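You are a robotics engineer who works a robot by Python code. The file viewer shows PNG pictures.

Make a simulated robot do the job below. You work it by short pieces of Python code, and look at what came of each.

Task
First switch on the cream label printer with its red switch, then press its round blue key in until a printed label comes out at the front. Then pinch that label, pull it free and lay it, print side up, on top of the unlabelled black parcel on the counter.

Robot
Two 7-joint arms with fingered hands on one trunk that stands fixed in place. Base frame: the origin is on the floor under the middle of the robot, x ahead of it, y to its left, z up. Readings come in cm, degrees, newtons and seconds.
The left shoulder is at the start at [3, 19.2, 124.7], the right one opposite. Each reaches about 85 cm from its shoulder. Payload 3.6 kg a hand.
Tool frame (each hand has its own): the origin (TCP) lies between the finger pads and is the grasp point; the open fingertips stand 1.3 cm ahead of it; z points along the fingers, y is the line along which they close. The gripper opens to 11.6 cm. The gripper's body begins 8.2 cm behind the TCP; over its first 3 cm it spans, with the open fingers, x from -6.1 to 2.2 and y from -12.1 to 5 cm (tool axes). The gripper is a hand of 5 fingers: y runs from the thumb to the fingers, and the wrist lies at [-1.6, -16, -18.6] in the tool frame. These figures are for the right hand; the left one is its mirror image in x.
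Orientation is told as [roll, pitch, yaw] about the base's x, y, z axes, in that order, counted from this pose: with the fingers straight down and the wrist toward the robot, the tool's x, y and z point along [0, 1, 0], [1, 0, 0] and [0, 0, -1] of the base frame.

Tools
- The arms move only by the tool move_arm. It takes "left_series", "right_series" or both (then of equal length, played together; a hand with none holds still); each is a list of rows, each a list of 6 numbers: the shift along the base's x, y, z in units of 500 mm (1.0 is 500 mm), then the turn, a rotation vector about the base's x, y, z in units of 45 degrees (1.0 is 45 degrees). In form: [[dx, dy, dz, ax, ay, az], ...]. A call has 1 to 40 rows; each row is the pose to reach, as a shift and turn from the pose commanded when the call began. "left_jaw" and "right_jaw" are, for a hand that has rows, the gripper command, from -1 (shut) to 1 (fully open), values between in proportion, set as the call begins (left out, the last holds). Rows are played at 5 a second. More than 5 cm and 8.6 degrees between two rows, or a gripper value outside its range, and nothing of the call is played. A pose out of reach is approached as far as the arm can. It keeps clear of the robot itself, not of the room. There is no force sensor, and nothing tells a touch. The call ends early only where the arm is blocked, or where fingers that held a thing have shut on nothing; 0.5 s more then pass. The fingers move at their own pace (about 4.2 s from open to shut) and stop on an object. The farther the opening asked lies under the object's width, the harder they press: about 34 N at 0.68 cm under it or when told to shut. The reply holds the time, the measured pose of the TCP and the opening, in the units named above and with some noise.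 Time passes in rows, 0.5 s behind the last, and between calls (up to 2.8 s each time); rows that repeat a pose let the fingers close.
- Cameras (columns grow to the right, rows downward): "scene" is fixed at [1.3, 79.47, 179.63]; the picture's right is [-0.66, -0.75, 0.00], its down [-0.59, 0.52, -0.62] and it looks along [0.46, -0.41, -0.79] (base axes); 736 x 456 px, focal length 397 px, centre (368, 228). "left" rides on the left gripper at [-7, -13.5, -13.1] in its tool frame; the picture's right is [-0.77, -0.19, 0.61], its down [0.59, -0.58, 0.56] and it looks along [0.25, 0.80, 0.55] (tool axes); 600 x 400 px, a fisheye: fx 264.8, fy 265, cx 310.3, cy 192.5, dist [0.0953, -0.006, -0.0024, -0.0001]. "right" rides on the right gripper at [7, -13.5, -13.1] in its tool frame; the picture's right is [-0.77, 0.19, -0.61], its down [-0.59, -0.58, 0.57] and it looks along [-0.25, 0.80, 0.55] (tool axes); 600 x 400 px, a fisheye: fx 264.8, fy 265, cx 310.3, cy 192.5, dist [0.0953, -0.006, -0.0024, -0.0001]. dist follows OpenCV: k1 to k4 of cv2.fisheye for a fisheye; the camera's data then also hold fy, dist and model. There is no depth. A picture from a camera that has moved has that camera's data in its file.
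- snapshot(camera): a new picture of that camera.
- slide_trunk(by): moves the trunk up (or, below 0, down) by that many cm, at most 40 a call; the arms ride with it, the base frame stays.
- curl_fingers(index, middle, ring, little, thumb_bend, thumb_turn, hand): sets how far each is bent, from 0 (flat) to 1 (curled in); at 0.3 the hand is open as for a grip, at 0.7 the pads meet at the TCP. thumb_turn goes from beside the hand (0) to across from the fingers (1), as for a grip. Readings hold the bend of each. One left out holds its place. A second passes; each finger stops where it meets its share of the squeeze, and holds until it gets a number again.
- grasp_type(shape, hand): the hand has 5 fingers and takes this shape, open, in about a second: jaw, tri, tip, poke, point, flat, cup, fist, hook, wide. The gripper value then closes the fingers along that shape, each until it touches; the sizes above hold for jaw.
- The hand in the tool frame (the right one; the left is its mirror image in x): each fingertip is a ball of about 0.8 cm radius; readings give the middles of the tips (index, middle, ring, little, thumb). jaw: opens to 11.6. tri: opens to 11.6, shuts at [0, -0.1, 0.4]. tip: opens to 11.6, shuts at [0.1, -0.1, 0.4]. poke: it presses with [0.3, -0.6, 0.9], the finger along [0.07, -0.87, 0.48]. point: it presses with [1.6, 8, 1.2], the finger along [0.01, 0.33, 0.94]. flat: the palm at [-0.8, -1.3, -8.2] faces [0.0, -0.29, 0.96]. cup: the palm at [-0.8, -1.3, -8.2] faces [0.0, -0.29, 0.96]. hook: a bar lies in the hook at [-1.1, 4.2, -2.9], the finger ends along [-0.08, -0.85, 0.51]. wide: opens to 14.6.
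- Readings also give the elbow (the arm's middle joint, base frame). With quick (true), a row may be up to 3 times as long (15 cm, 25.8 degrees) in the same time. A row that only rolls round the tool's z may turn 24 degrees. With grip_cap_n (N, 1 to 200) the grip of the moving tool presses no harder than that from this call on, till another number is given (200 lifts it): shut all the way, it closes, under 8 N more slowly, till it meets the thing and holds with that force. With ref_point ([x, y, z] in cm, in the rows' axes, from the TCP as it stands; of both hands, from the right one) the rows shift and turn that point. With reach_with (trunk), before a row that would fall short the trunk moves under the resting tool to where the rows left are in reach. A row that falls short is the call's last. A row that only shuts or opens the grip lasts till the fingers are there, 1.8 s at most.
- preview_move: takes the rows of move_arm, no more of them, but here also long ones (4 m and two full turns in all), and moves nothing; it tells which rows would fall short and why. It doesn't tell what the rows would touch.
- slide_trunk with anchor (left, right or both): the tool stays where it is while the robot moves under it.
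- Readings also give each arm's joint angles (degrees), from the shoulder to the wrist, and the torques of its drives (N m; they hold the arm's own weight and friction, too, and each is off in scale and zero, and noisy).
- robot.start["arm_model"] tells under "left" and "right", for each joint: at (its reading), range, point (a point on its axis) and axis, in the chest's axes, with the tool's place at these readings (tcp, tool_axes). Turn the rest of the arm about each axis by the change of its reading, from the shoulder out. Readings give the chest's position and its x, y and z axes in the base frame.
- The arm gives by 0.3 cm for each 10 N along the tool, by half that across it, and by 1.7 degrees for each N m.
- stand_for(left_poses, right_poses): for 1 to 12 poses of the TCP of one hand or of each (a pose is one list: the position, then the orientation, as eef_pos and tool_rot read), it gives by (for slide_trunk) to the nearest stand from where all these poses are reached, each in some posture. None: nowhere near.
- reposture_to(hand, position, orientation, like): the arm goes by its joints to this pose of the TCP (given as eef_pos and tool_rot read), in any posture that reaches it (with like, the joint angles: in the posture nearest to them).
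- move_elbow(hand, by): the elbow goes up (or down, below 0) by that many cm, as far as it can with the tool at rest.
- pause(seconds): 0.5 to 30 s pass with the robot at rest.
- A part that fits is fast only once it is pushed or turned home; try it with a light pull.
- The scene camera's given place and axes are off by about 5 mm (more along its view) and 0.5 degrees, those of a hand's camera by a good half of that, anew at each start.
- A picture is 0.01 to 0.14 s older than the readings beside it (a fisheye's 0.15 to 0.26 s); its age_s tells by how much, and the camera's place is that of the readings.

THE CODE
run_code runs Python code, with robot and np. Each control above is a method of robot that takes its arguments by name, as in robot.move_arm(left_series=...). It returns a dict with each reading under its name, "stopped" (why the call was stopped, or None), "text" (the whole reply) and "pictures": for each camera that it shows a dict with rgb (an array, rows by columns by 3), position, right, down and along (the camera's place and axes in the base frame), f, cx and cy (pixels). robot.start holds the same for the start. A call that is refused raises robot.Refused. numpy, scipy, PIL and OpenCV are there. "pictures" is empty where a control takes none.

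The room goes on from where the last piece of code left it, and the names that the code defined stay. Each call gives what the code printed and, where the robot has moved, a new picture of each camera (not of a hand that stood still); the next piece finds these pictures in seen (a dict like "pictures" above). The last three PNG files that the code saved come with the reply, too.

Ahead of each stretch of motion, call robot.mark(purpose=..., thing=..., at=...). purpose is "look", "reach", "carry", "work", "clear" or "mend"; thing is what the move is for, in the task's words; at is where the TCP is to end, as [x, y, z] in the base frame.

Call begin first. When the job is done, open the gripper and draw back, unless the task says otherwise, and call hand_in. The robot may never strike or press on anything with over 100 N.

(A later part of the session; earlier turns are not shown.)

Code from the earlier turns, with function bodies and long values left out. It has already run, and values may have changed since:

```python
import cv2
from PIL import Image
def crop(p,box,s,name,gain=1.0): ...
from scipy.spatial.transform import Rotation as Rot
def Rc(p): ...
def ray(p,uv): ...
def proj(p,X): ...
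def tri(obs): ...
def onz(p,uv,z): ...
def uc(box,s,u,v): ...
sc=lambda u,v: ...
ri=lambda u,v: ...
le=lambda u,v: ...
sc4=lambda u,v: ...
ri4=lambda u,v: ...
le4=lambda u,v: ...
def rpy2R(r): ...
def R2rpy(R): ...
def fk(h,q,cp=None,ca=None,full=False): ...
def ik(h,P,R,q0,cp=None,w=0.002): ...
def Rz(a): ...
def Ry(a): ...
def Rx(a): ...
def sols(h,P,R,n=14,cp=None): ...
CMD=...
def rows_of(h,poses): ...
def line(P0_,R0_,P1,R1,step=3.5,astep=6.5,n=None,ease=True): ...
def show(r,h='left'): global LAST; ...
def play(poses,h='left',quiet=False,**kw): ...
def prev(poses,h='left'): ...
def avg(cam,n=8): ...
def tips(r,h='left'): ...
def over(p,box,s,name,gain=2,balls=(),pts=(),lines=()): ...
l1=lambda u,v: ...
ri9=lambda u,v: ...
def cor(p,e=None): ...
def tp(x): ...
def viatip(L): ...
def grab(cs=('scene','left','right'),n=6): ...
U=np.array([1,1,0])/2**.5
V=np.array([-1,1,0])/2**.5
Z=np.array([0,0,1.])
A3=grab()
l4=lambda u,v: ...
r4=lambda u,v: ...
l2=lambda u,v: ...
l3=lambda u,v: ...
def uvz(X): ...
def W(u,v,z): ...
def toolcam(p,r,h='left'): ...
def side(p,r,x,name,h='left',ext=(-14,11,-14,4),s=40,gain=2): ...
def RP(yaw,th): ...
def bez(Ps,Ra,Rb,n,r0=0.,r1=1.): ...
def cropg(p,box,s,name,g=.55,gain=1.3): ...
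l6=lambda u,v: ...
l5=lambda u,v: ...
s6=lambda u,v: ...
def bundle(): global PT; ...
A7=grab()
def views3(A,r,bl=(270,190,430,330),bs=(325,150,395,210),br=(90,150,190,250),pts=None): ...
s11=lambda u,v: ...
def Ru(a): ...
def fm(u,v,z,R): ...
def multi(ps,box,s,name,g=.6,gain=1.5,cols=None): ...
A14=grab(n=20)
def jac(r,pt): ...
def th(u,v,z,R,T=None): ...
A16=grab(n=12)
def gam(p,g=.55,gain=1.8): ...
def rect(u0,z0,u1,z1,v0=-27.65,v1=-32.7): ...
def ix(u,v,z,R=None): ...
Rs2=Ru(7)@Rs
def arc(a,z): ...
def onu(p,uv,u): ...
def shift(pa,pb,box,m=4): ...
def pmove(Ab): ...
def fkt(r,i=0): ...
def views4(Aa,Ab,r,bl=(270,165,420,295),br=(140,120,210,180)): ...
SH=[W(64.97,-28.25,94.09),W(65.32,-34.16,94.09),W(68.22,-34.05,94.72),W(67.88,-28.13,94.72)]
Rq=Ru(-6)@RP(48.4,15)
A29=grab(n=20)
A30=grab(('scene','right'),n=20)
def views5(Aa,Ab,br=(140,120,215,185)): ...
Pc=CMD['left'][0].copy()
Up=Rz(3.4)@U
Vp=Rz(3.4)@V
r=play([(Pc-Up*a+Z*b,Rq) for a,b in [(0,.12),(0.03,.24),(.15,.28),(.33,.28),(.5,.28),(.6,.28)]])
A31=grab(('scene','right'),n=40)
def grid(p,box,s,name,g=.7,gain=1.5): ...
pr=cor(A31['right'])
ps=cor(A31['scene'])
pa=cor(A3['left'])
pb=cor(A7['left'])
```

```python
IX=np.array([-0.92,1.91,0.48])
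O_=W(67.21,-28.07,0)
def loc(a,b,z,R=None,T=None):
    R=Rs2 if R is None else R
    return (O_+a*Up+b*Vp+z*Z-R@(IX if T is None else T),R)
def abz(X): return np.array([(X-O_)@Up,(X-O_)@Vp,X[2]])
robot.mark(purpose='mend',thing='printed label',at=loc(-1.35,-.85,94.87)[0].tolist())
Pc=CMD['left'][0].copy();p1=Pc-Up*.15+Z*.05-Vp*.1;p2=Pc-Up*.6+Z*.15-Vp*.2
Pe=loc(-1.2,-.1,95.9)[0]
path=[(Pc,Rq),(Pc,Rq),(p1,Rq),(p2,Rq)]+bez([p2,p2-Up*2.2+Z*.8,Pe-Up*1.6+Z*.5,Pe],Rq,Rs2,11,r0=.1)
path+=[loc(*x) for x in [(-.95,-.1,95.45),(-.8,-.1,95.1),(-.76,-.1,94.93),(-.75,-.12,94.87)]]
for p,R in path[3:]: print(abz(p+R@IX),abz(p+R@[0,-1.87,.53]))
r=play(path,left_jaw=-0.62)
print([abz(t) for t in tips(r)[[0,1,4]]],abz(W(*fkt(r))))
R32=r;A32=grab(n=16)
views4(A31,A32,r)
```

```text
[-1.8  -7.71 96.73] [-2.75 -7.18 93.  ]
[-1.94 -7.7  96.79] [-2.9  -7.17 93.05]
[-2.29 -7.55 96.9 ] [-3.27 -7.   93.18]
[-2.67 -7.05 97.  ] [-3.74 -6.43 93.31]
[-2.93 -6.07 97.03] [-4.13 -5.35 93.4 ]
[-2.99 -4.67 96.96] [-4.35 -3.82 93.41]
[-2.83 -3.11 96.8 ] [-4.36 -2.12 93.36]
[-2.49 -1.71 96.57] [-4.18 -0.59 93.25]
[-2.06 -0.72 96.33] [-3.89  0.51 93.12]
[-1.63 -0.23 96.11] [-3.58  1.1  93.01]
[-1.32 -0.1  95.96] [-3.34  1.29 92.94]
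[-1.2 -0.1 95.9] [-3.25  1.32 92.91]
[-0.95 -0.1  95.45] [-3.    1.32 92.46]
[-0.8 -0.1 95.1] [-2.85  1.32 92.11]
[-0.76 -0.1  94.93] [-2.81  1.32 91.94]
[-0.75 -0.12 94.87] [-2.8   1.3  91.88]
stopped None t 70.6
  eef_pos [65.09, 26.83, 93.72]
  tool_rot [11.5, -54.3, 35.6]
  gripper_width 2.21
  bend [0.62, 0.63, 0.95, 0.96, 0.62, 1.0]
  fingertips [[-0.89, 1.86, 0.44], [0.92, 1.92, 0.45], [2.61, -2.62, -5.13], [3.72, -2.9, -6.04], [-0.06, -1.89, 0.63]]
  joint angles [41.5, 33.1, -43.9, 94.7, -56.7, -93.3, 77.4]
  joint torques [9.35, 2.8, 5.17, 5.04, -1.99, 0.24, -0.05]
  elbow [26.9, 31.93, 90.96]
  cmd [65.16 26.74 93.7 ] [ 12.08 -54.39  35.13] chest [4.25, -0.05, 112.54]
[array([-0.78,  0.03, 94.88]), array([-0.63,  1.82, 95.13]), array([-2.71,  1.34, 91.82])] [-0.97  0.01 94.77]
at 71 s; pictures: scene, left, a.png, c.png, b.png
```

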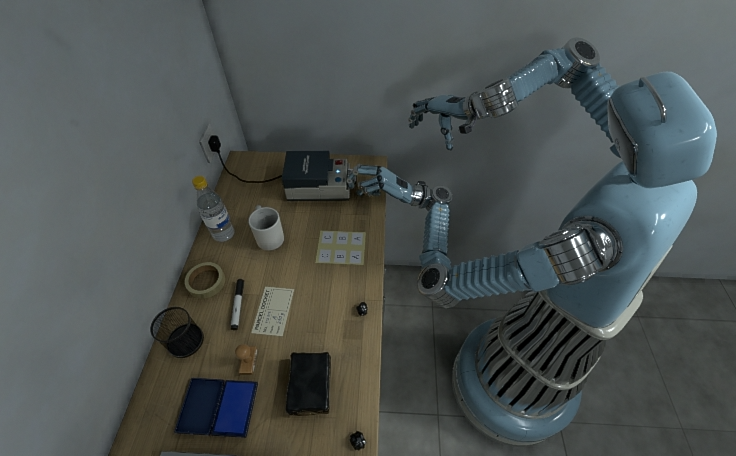

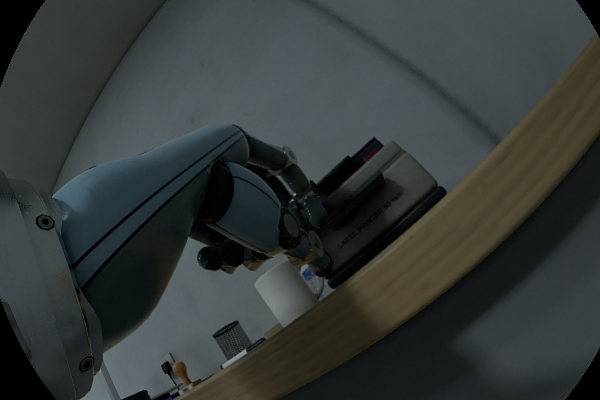

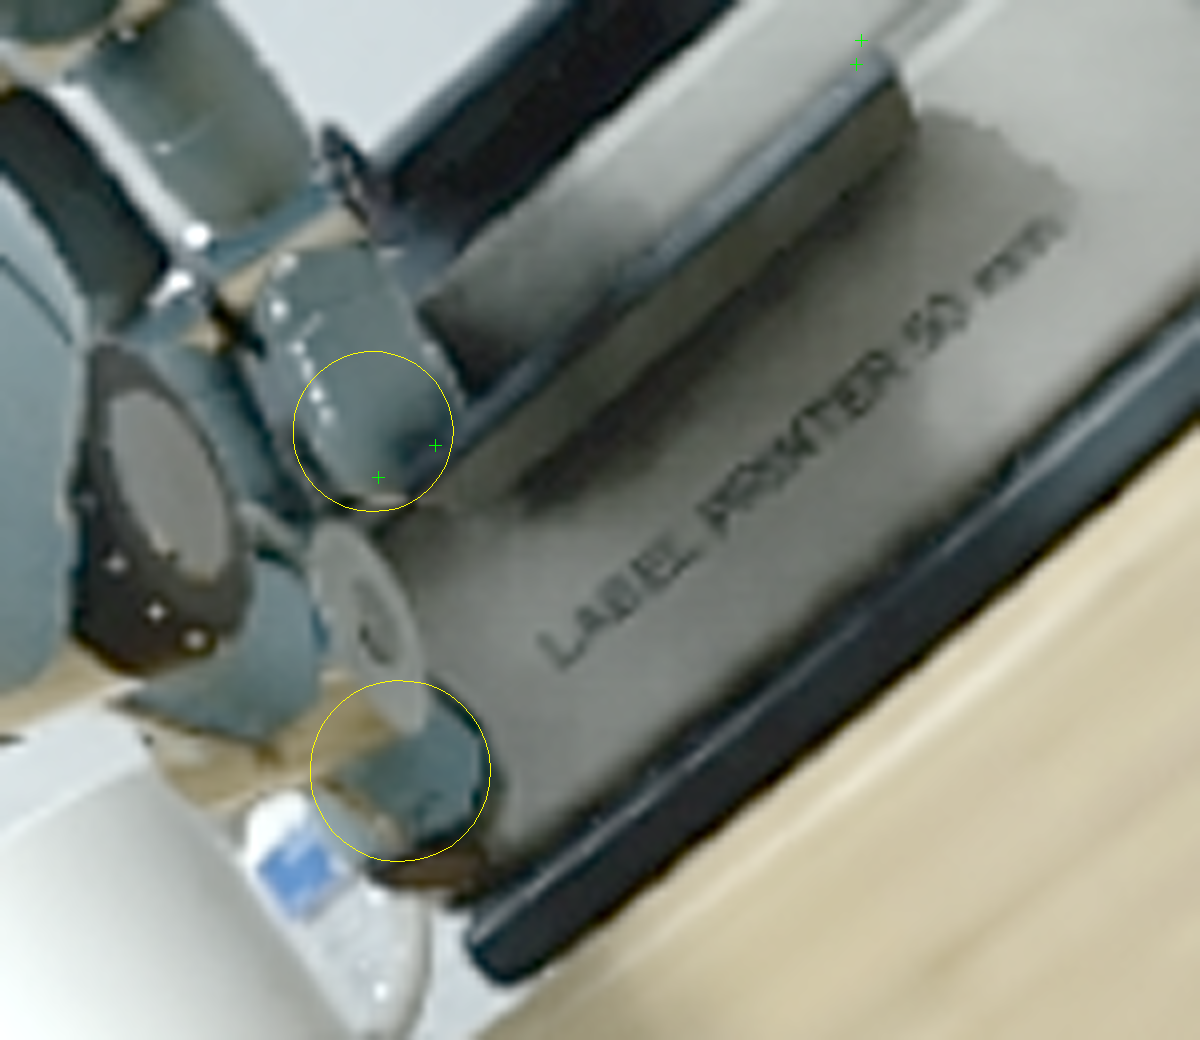

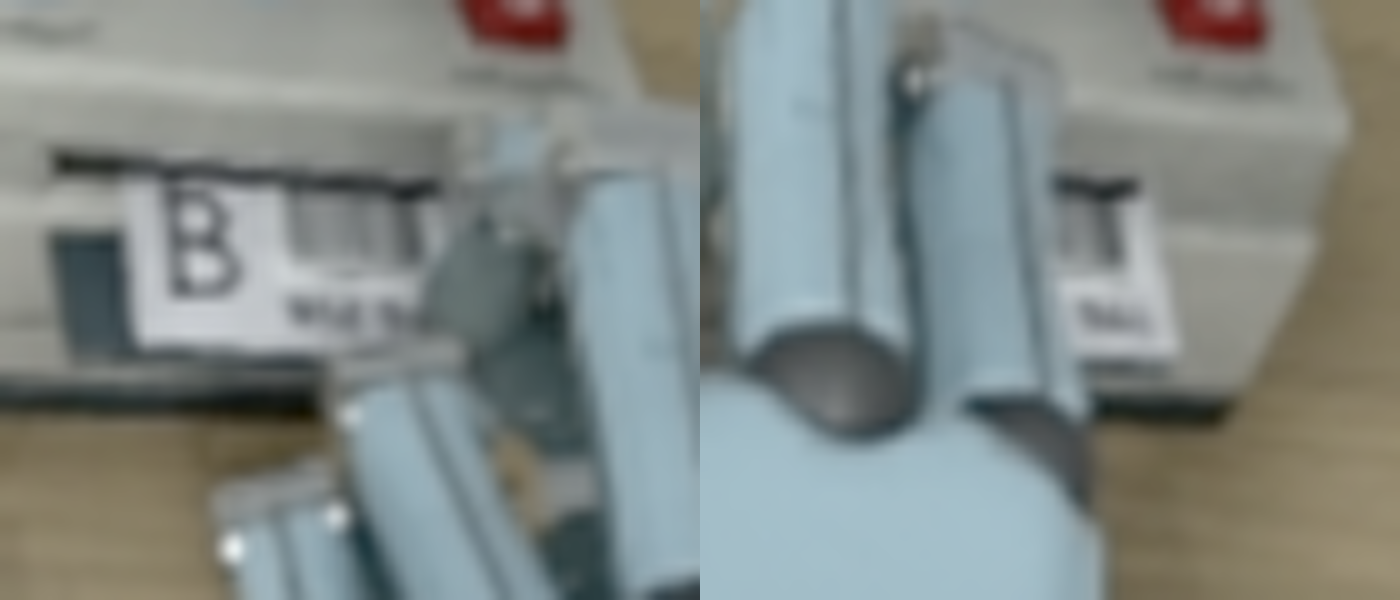

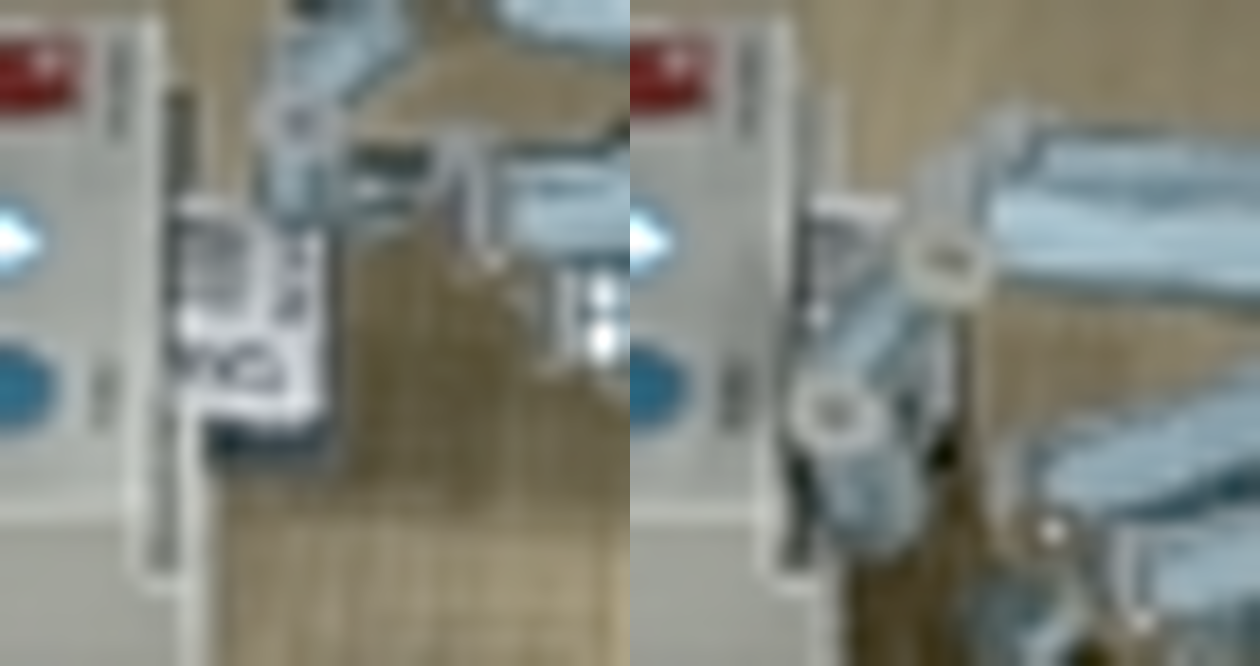

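```python
r=play([loc(a,b,94.87) for a,b in [(-.68,-.3),(-.7,-.48),(-.85,-.65),(-1.05,-.82),(-1.25,-.98)]])
print([abz(t) for t in tips(r)[[0,1,4]]],abz(W(*fkt(r))))
R33=r;A33=grab(n=16);pmove(A33)
views4(A32,A33,r)
```

```text
stopped None t 71.9
  eef_pos [65.32, 25.96, 93.63]
  tool_rot [11.5, -54.4, 36.0]
  gripper_width 2.21
  bend [0.62, 0.63, 0.95, 0.96, 0.62, 1.0]
  fingertips [[-0.85, 1.86, 0.52], [0.92, 1.92, 0.45], [2.61, -2.62, -5.13], [3.72, -2.9, -6.04], [-0.05, -2.0, 0.63]]
  joint angles [42.4, 31.5, -44.2, 93.3, -57.3, -93.6, 77.2]
  joint torques [9.32, 1.49, 4.17, 5.93, -1.65, 0.75, -0.07]
  elbow [27.12, 30.92, 91.17]
  cmd [65.47 25.79 93.7 ] [ 12.08 -54.39  35.13] chest [4.22, -0.02, 112.54]
[array([-1.21, -0.67, 94.75]), array([-1.14,  1.08, 95.04]), array([-3.27,  0.61, 91.64])] [-1.39 -0.75 94.73]
[ 70.64 -30.02  96.5 ] [-0.02 -0.91  0.  ] 0.94
[ 79.98 -30.49  99.3 ] [-0.01 -0.16  0.  ] 0.87
[ 85.24 -26.55  91.  ] [-0.31 -0.01  0.  ] 0.92
[ 69.75 -24.98  91.  ] [-0.34 -0.89  0.  ] 0.93
at 72 s; pictures: scene, left, a.png, c.png, b.png
```

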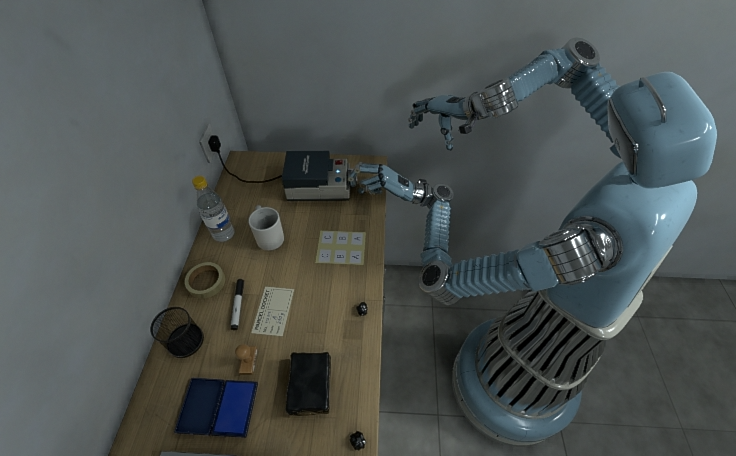

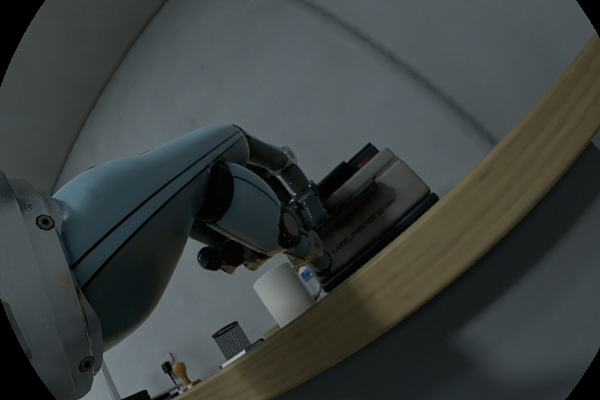

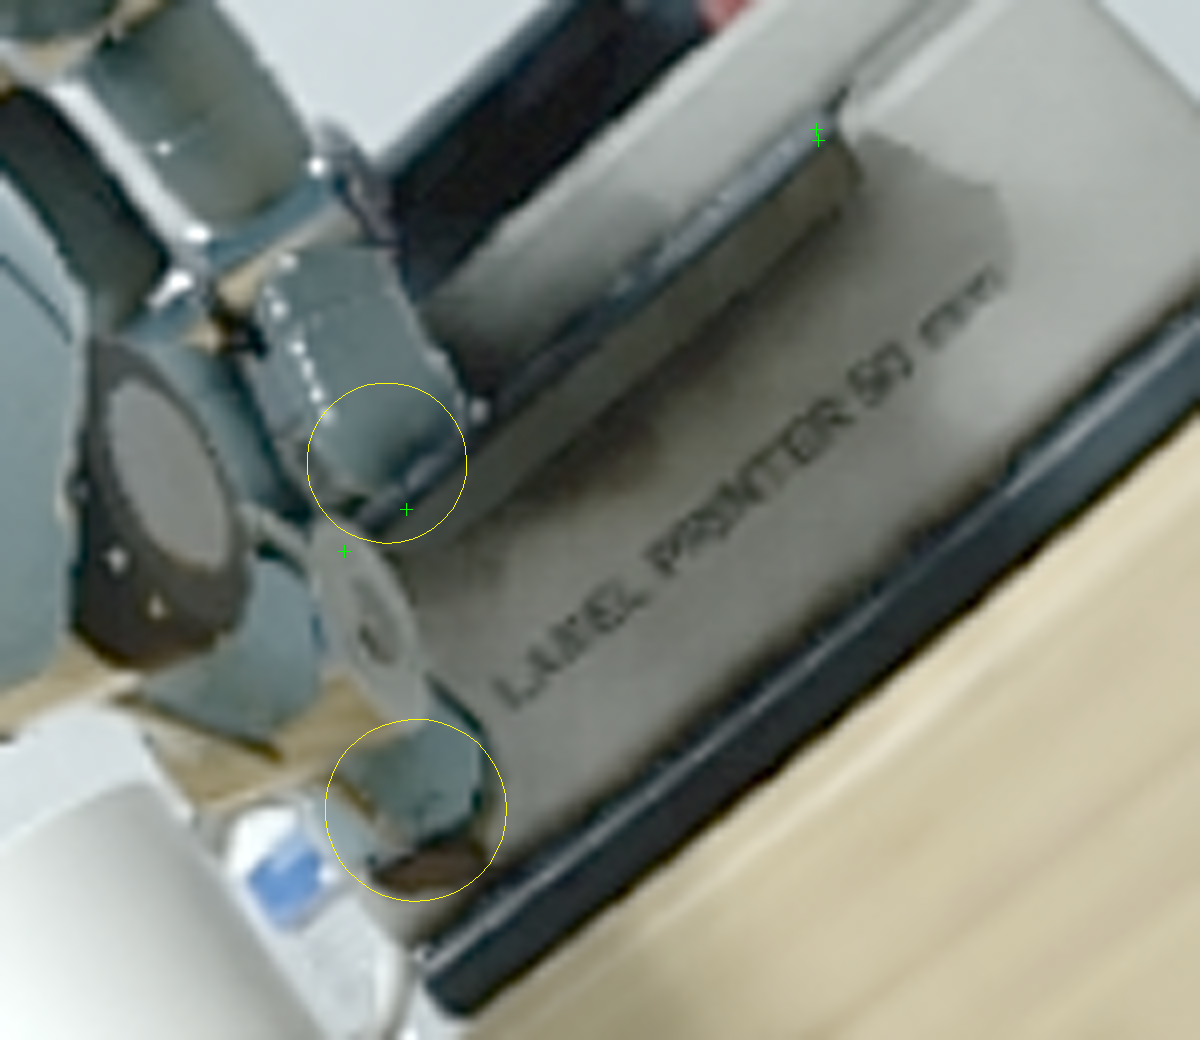

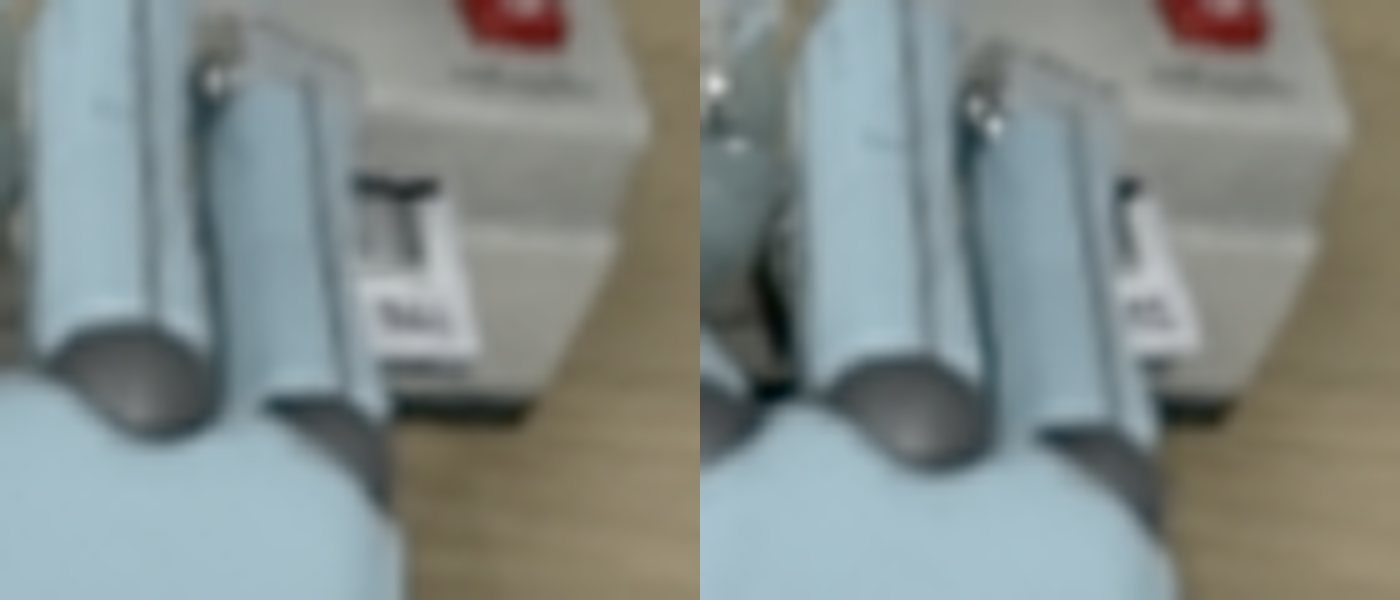

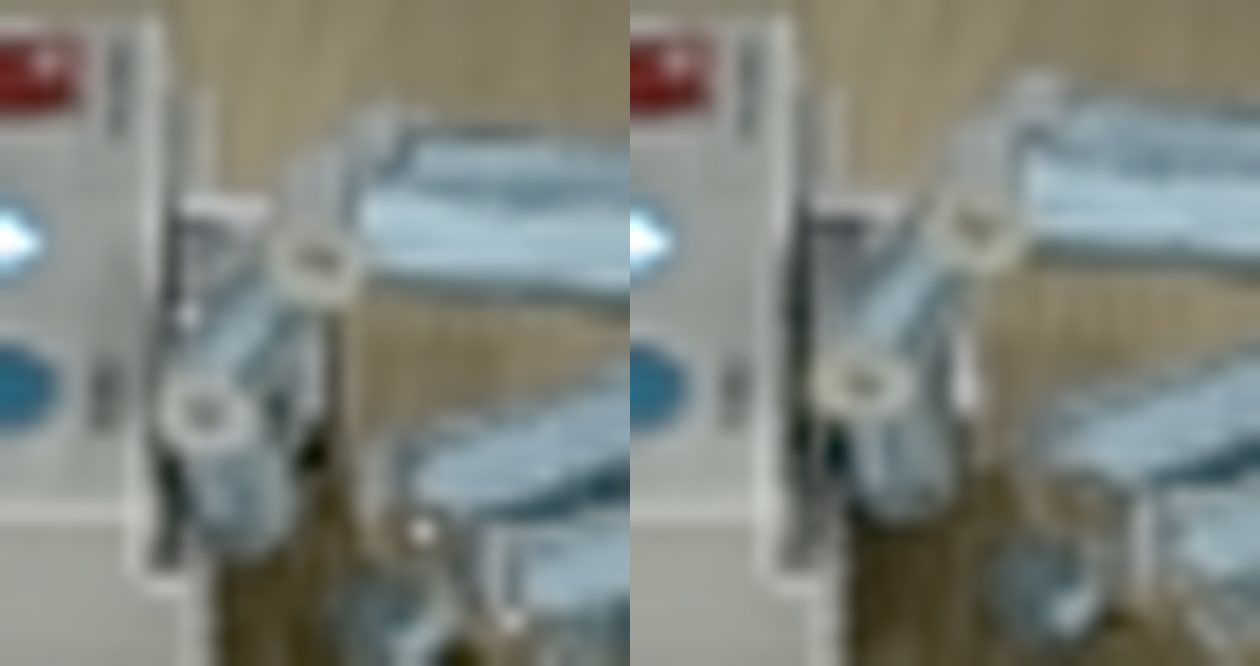

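```python
A34=grab()
over(gam(A34['right'],.7,1.6),(130,110,225,195),10,'a.png',gain=1,pts=SH)
over(A34['scene'],(335,152,385,200),18,'b.png',gain=1.1,pts=SH)
Image.fromarray(A34['scene']['rgb'].astype(np.uint8)).resize((1472,912)).save('c.png')
print(SH); print([abz(np.array(s)) for s in SH]); print(A34['right'].keys())
```

```text
[array([65.92, 25.96, 94.09]), array([70.34, 22.03, 94.09]), array([72.32, 24.16, 94.72]), array([67.89, 28.11, 94.72])]
[array([-2.25, -0.05, 94.09]), array([-2.25, -5.97, 94.09]), array([ 0.65, -6.03, 94.72]), array([ 0.67, -0.1 , 94.72])]
dict_keys(['position', 'right', 'down', 'along', 'f', 'cx', 'cy', 'fy', 'dist', 'model', 'age_s', 'rgb', 'sd', 'cam'])
at 72 s; pictures: a.png, b.png, c.png
```

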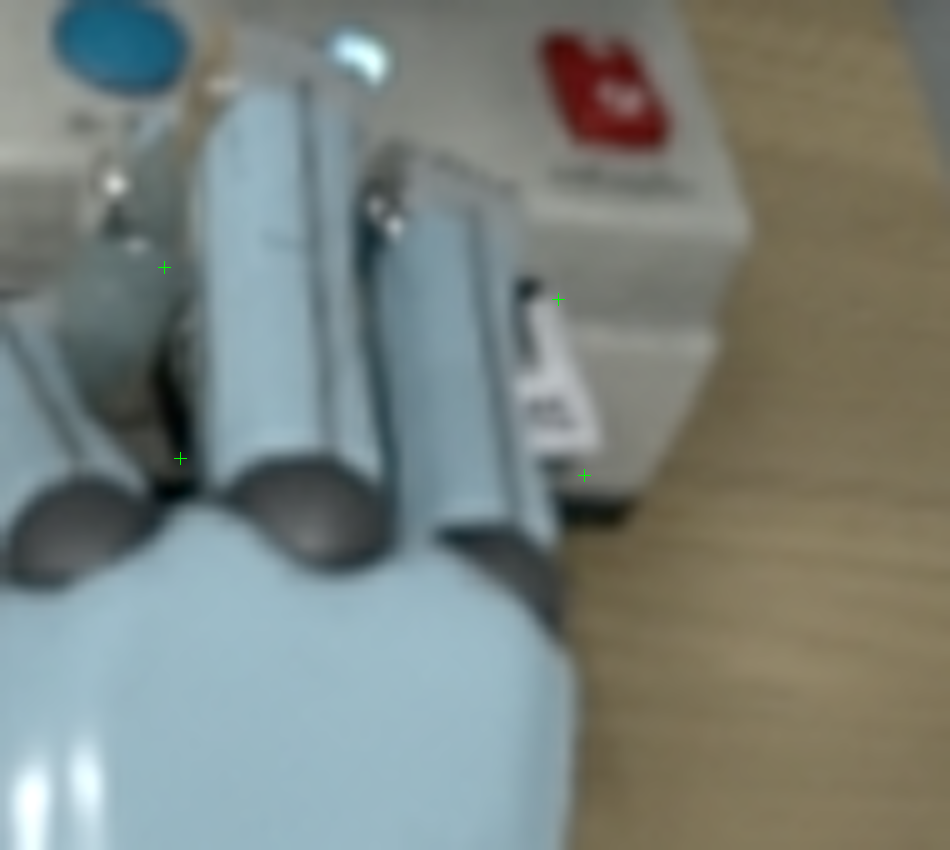

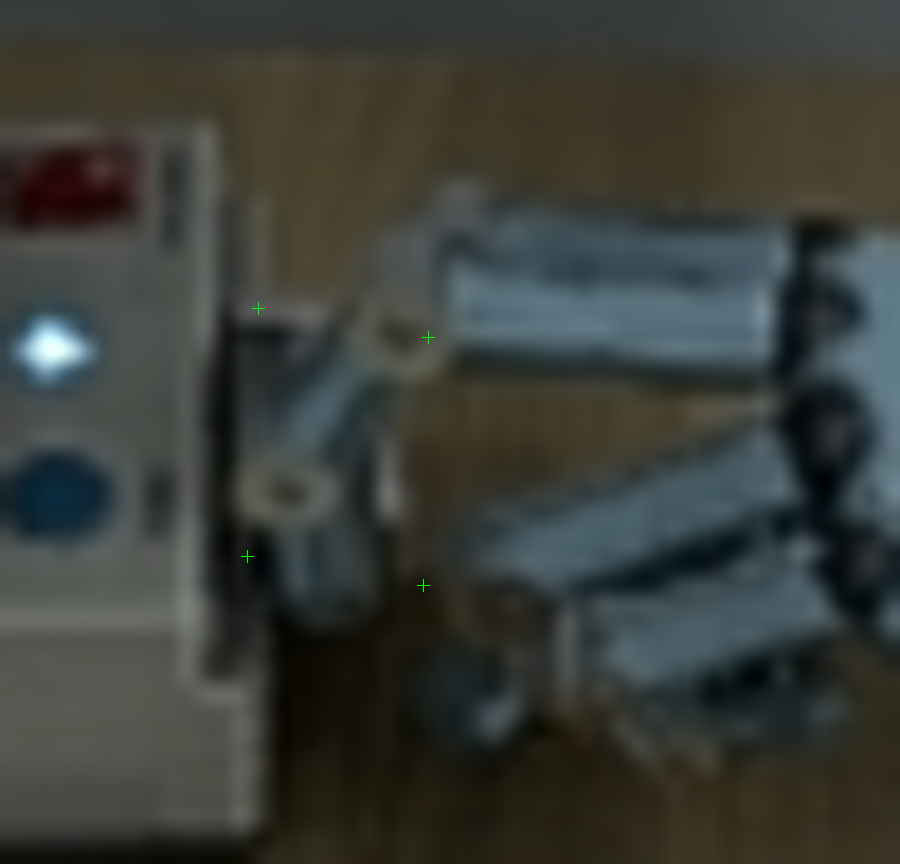

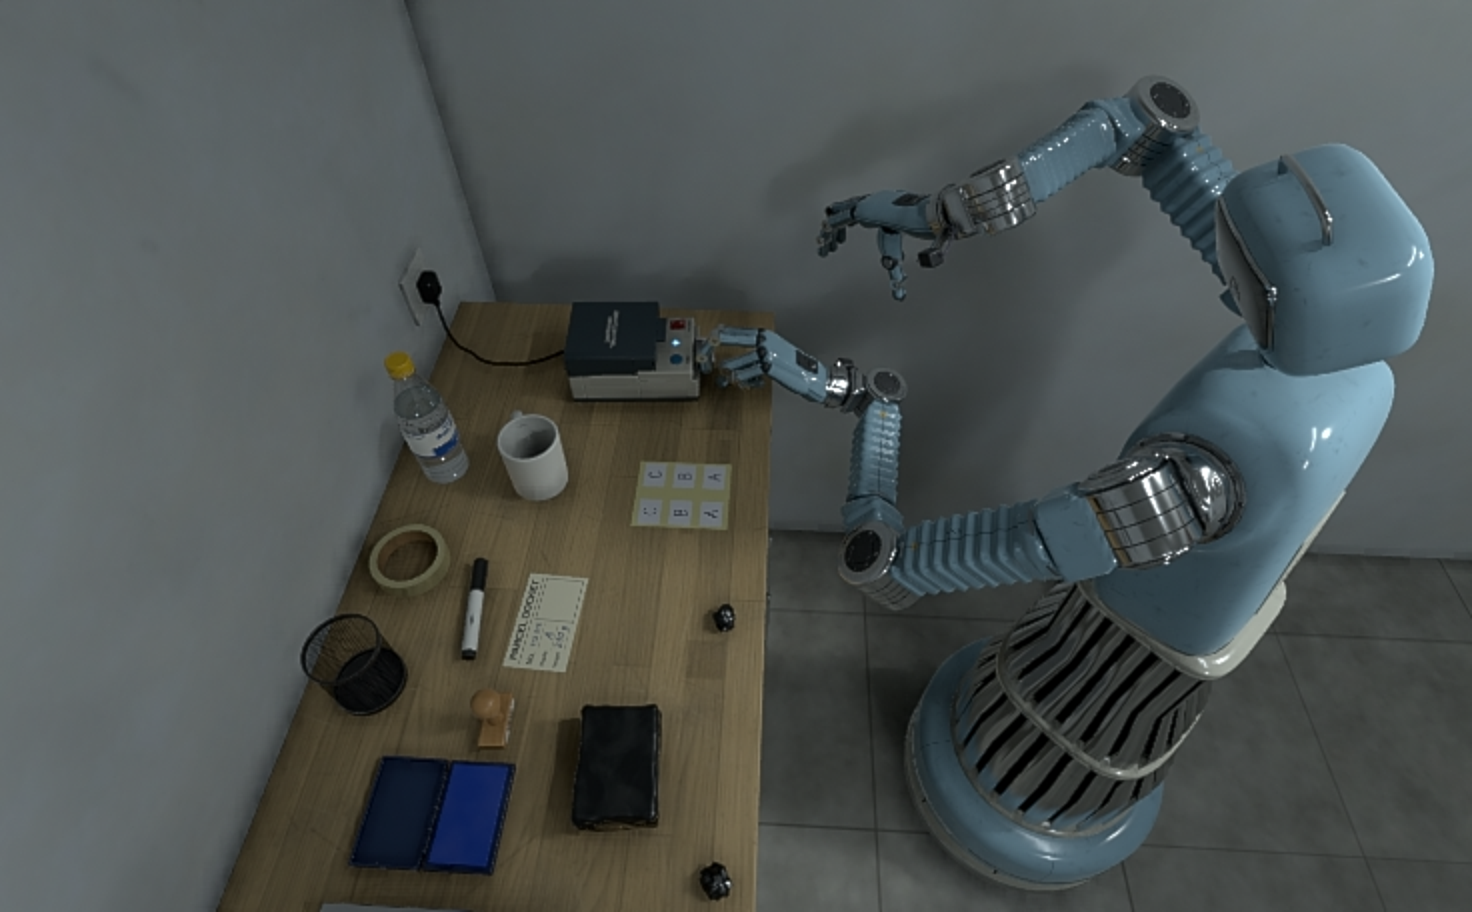

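```python
over(gam(A34['left'],.5,2.0),(250,150,430,300),6,'a.png',gain=1,pts=SH,balls=tips(R33)[[0,1,4]])
multi([A32['left'],A33['left']],(280,175,400,275),7,'b.png',g=.5,gain=2)
multi([A31['scene'],A32['scene'],A33['scene']],(338,158,376,195),14,'c.png')
print([abz(t) for t in tips(R33)]); print(IX)
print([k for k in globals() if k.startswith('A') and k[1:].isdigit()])
```

```text
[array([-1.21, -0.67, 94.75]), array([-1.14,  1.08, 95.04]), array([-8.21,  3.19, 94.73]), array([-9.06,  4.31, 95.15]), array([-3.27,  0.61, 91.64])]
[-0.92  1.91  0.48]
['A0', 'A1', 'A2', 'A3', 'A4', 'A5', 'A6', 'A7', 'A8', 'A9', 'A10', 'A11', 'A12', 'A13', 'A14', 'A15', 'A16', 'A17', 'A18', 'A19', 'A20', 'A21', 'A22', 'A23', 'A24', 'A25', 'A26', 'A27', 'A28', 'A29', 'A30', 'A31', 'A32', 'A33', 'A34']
at 72 s; pictures: a.png, b.png, c.png
```

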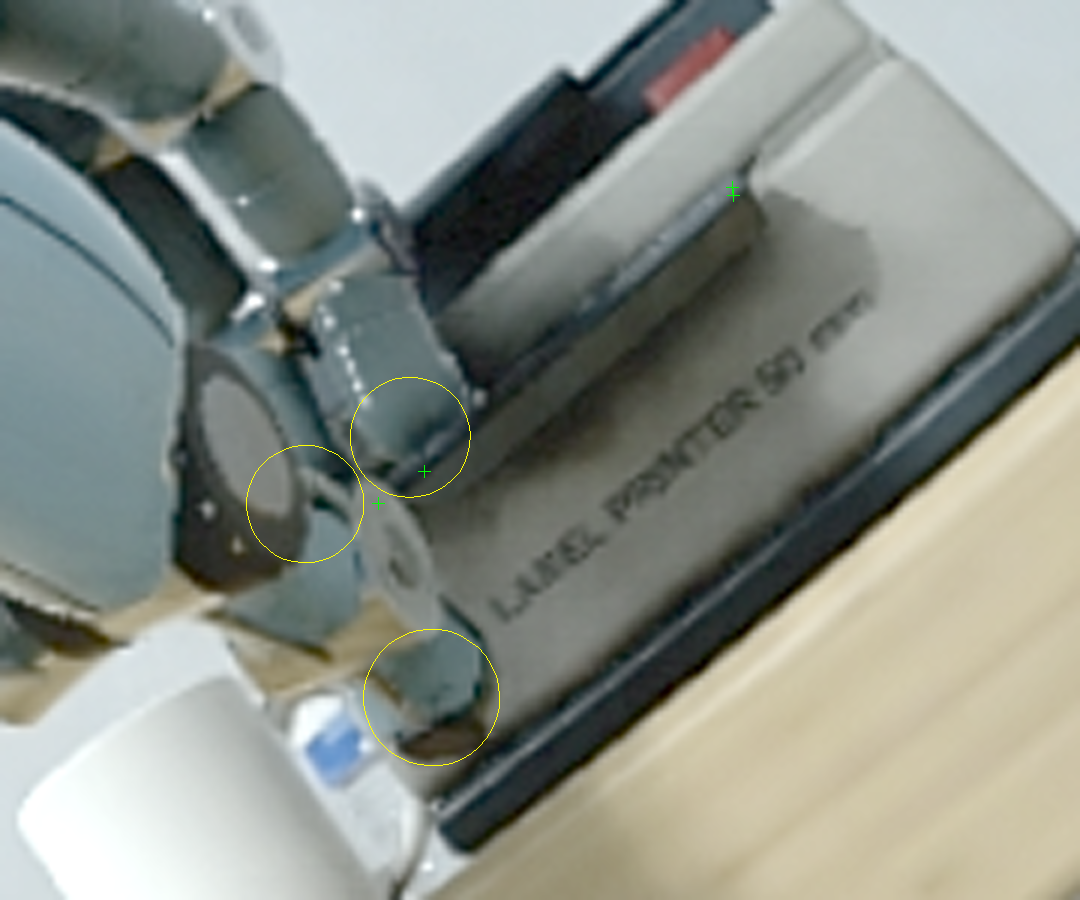

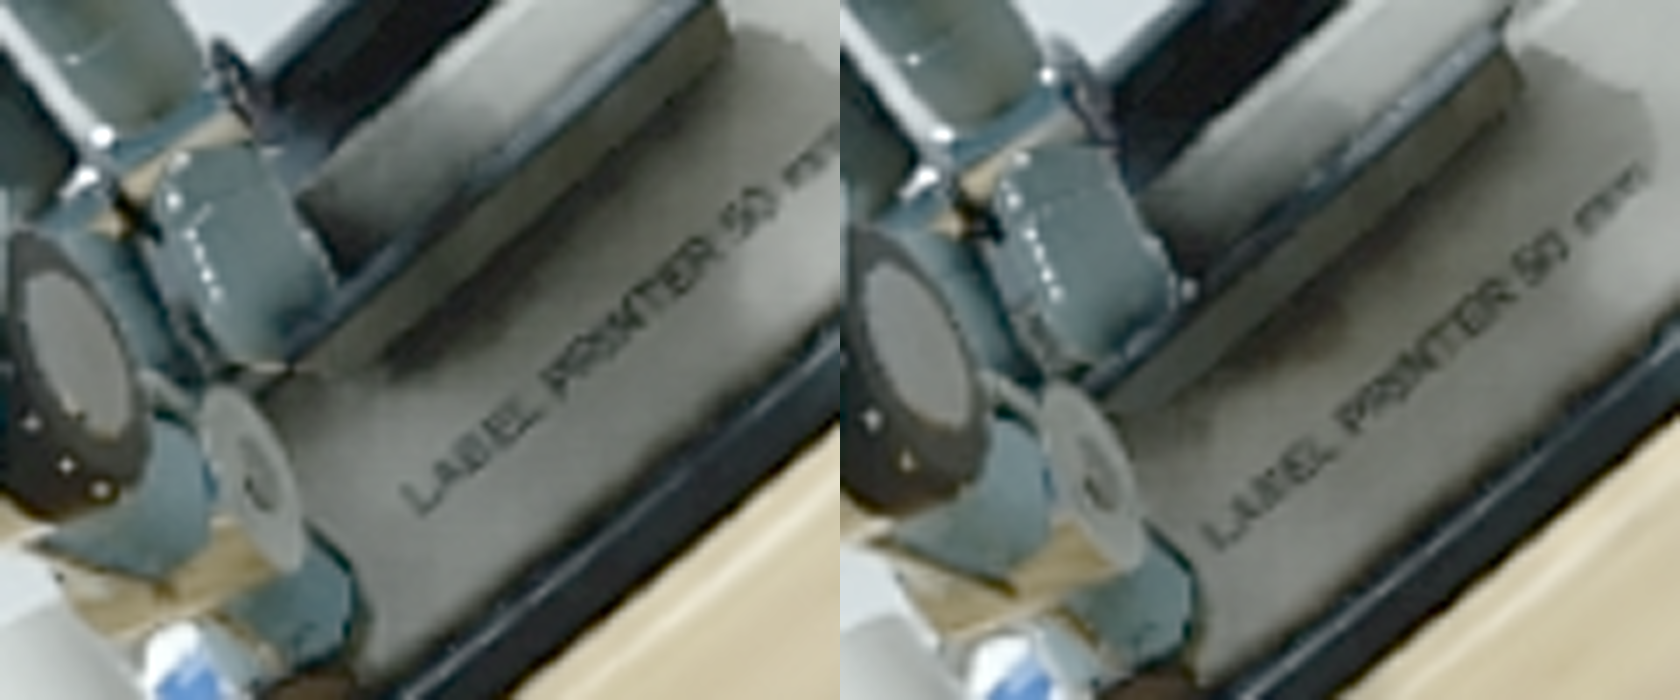

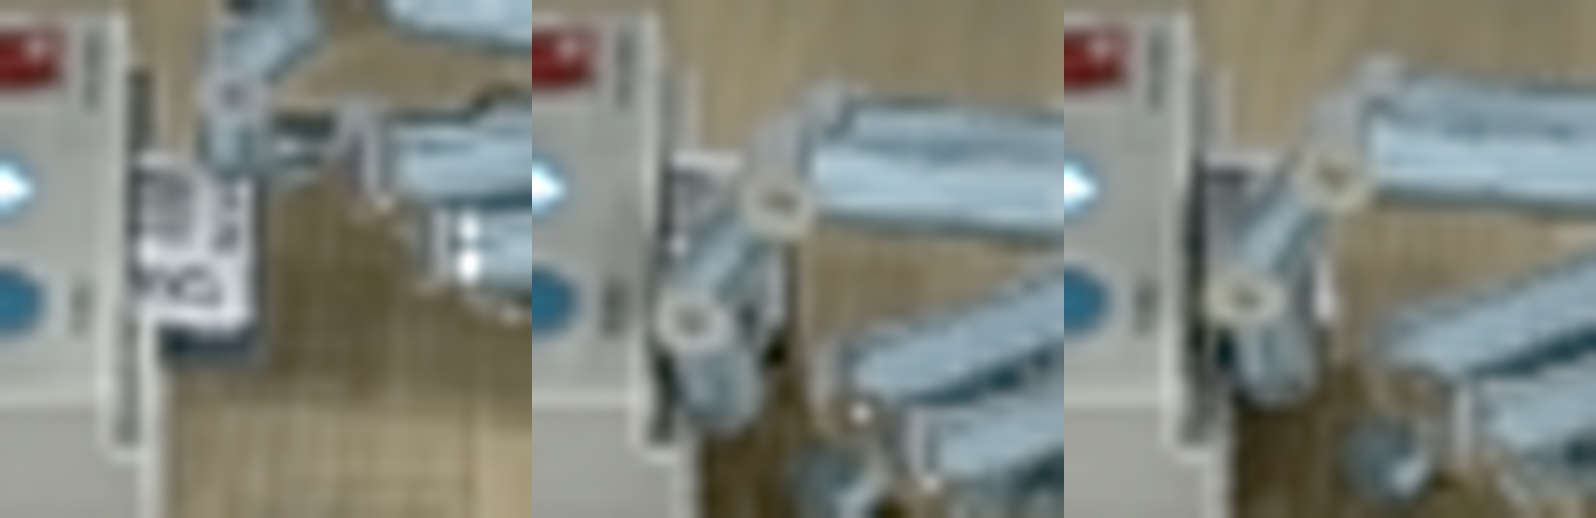

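```python
piv=np.array([1.15,-6.0])
def arc(deg,r): return piv+r*np.array([-np.sin(np.radians(deg)),np.cos(np.radians(deg))])
ps=[loc(*arc(d,r),94.87) for d,r in zip(np.linspace(25.5,37,6)[1:],np.linspace(5.56,5.46,6)[1:])]
robot.mark(purpose='mend',thing='printed label',at=[float(x) for x in ps[-1][0]])
R35=play(ps+ps[-1:])
print([abz(t) for t in tips(R35)[[0,1,4]]], arc(37,5.46))
A35=grab(); pmove(A35)
over(gam(A35['left'],.5,2.0),(270,165,420,295),7,'a.png',gain=1,pts=SH,balls=tips(R35)[[0,4]])
views5(A34,A35)
```

```text
stopped None t 73.4
  eef_pos [65.15, 24.96, 93.74]
  tool_rot [12.0, -54.5, 35.6]
  gripper_width 2.18
  bend [0.62, 0.63, 0.95, 0.96, 0.68, 1.0]
  fingertips [[-0.88, 1.79, 0.52], [0.92, 1.92, 0.45], [2.61, -2.62, -5.13], [3.72, -2.9, -6.04], [-0.02, -1.94, 0.51]]
  joint angles [42.8, 30.4, -44.7, 93.1, -58.1, -94.3, 76.3]
  joint torques [9.12, 0.46, 3.32, 6.61, -1.03, 1.73, 0.01]
  elbow [27.1, 30.21, 90.96]
  cmd [65.37 24.69 93.7 ] [ 12.08 -54.39  35.13] chest [4.24, 0.09, 112.56]
[array([-2.11, -1.23, 94.8 ]), array([-2.  ,  0.54, 95.16]), array([-4.19,  0.1 , 91.87])] [-2.14 -1.64]
[ 70.64 -30.02  96.5 ] [-0.01 -1.07  0.  ] 0.92
[ 79.98 -30.49  99.3 ] [-0.03 -0.27  0.  ] 0.83
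[ 85.24 -26.55  91.  ] [-0.42 -0.02  0.  ] 0.92
[ 69.75 -24.98  91.  ] [-0.39 -1.09  0.  ] 0.94
at 73 s; pictures: scene, left, a.png, c.png, b.png
```

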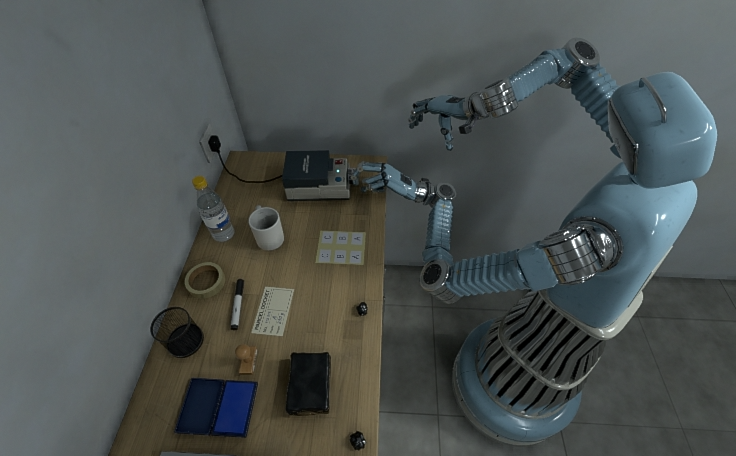

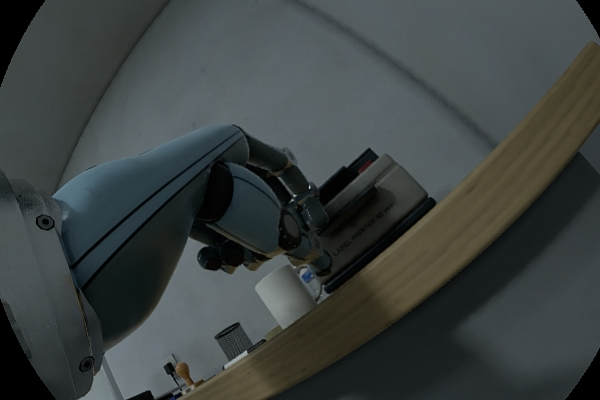

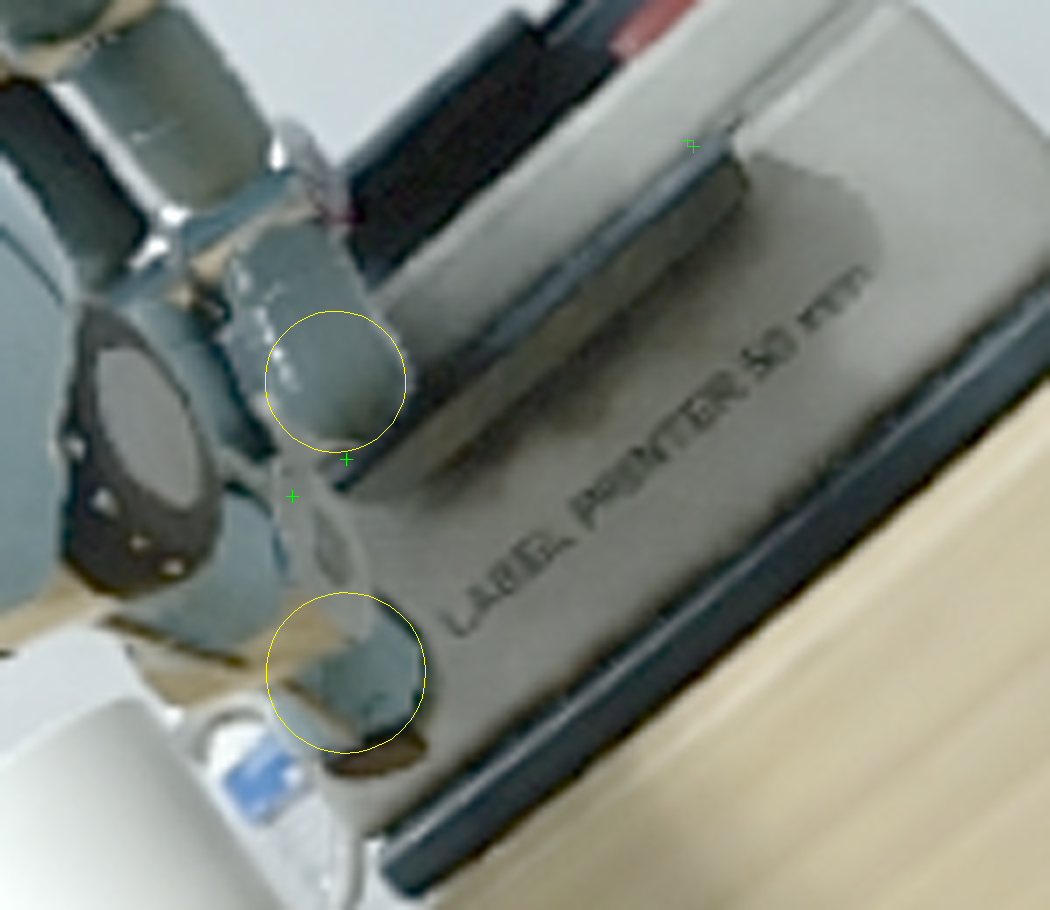

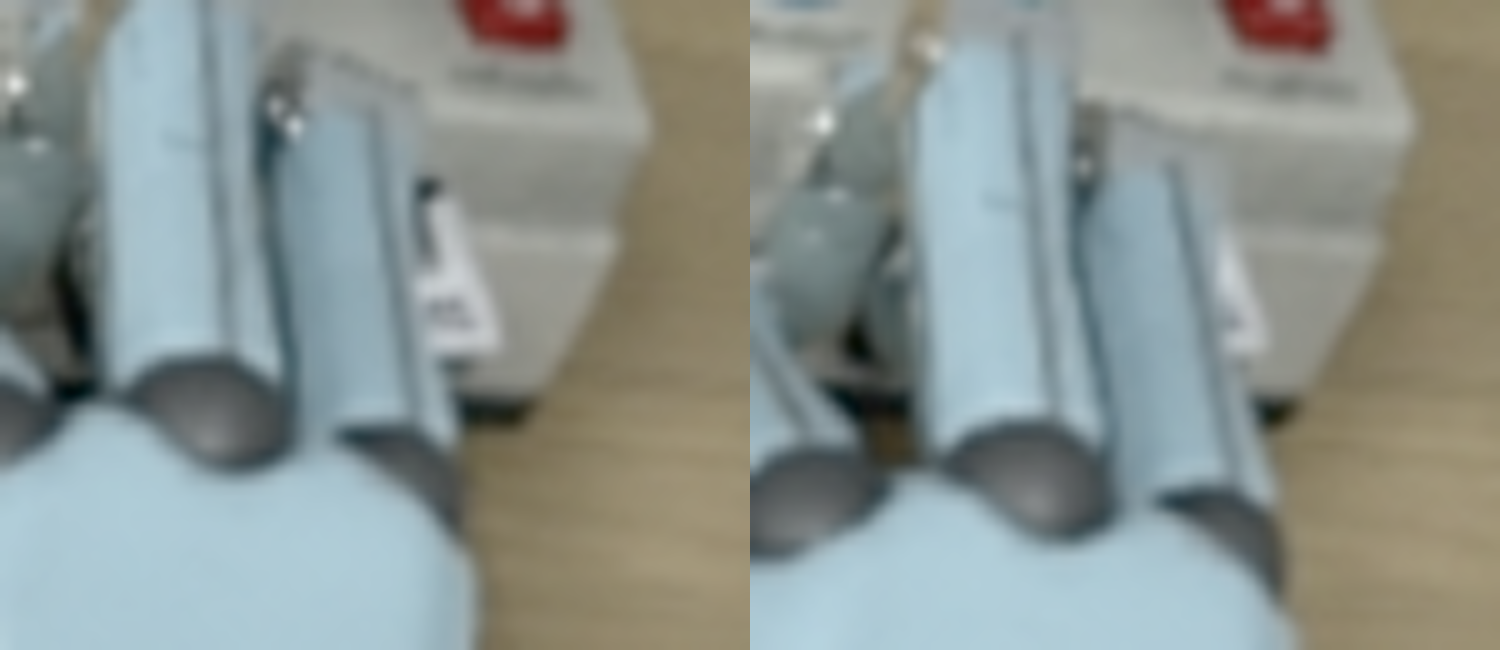

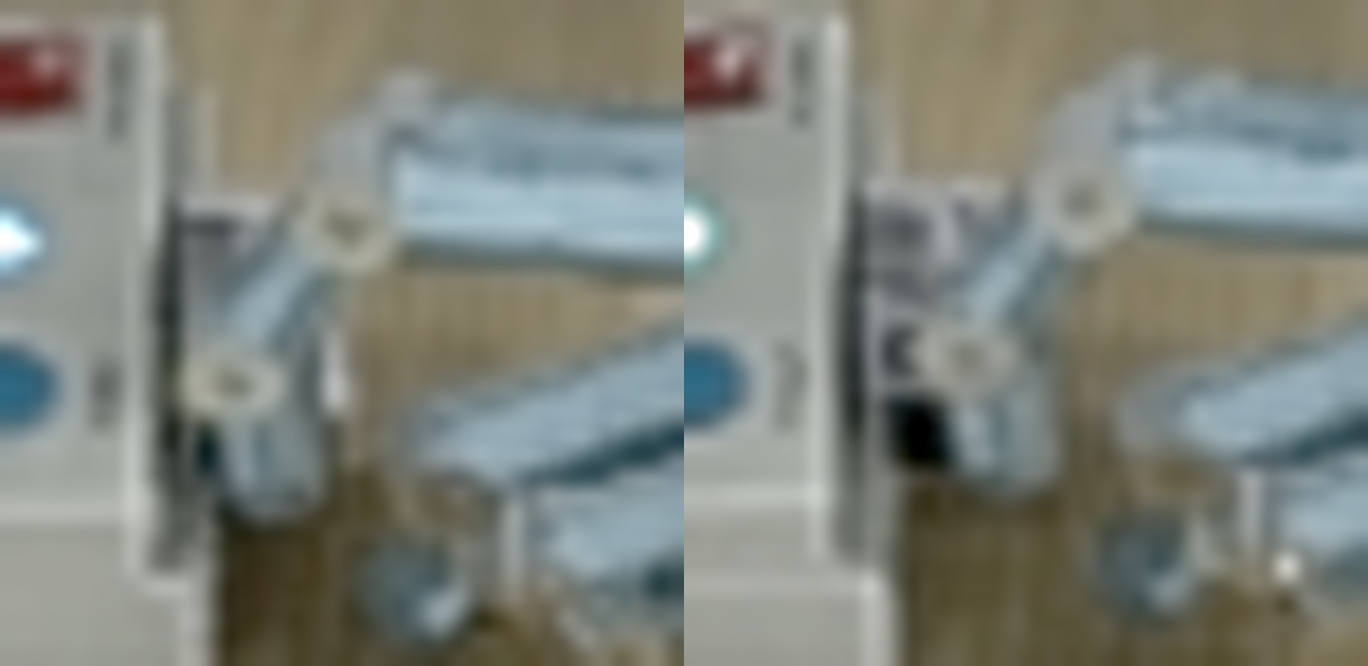

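```python
q0=np.array(R35['left_joint angles']);cp=R35['chest position']
def Rax(a,d): return Rot.from_rotvec(np.radians(d)*np.asarray(a)).as_matrix()
def RE(tilt,roll=0,yaw=0):  # y=-Vp, z down; tilt: z toward +Up ; roll: about Up (positive lowers the right side)
    return Rz(yaw)@Rax(Vp,-tilt)@Rax(Up,roll)@np.array([Up,-Vp,-Z]).T
print(RE(30), np.linalg.det(RE(0)), RE(0,10))
Pg=O_-0.8*Up-3.6*Vp+95.2*Z
for tilt in [0,15,30,45,60]:
    for roll in [0,8]:
        q,e=ik('left',Pg,RE(tilt,roll),q0,cp)
        P,T,pts=fk('left',q,cp,full=True)
        print(tilt,roll,q.round(),round(e,2),'elbow',pts[3].round(),'wrist',pts[5].round())
```

```text
[[ 0.57  0.75  0.33]
 [ 0.65 -0.66  0.37]
 [ 0.5  -0.   -0.87]] 0.9999999999999998 [[ 0.66  0.74 -0.13]
 [ 0.75 -0.65  0.12]
 [ 0.   -0.17 -0.98]]
0 0 [ 56.  31.  15.  65.  51. -90. -41.] 0.0 elbow [ 34.  31. 100.] wrist [ 59.  37. 114.]
0 8 [ 61.  31.  12.  59.  46. -94. -40.] 0.0 elbow [ 35.  30. 103.] wrist [ 61.  35. 116.]
15 0 [ 49.  36.   3.  80.  52. -80. -37.] 0.0 elbow [31. 34. 98.] wrist [ 55.  33. 114.]
15 8 [ 54.  36.  -1.  77.  47. -86. -34.] 0.0 elbow [ 33.  33. 100.] wrist [ 57.  31. 116.]
30 0 [ 45.  49. -16.  92.  51. -63. -27.] 0.0 elbow [ 28.  39. 100.] wrist [ 52.  29. 112.]
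30 8 [ 50.  46. -17.  90.  46. -73. -24.] 0.0 elbow [ 30.  38. 101.] wrist [ 54.  27. 114.]
45 0 [ 65.  72. -63. 102.  36. -40.   9.] 0.0 elbow [ 27.  44. 112.] wrist [ 50.  26. 110.]
45 8 [ 56.  61. -44. 100.  36. -59.  -4.] 0.0 elbow [ 29.  42. 107.] wrist [ 51.  23. 111.]
60 0 [ 66.  71. -71. 107.  11. -46.  21.] 0.0 elbow [ 27.  44. 112.] wrist [ 47.  24. 106.]
60 8 [ 61.  64. -60. 106.  16. -59.  10.] 0.0 elbow [ 29.  42. 109.] wrist [ 48.  21. 107.]
at 73 s; pictures: none, as the robot has not moved
```

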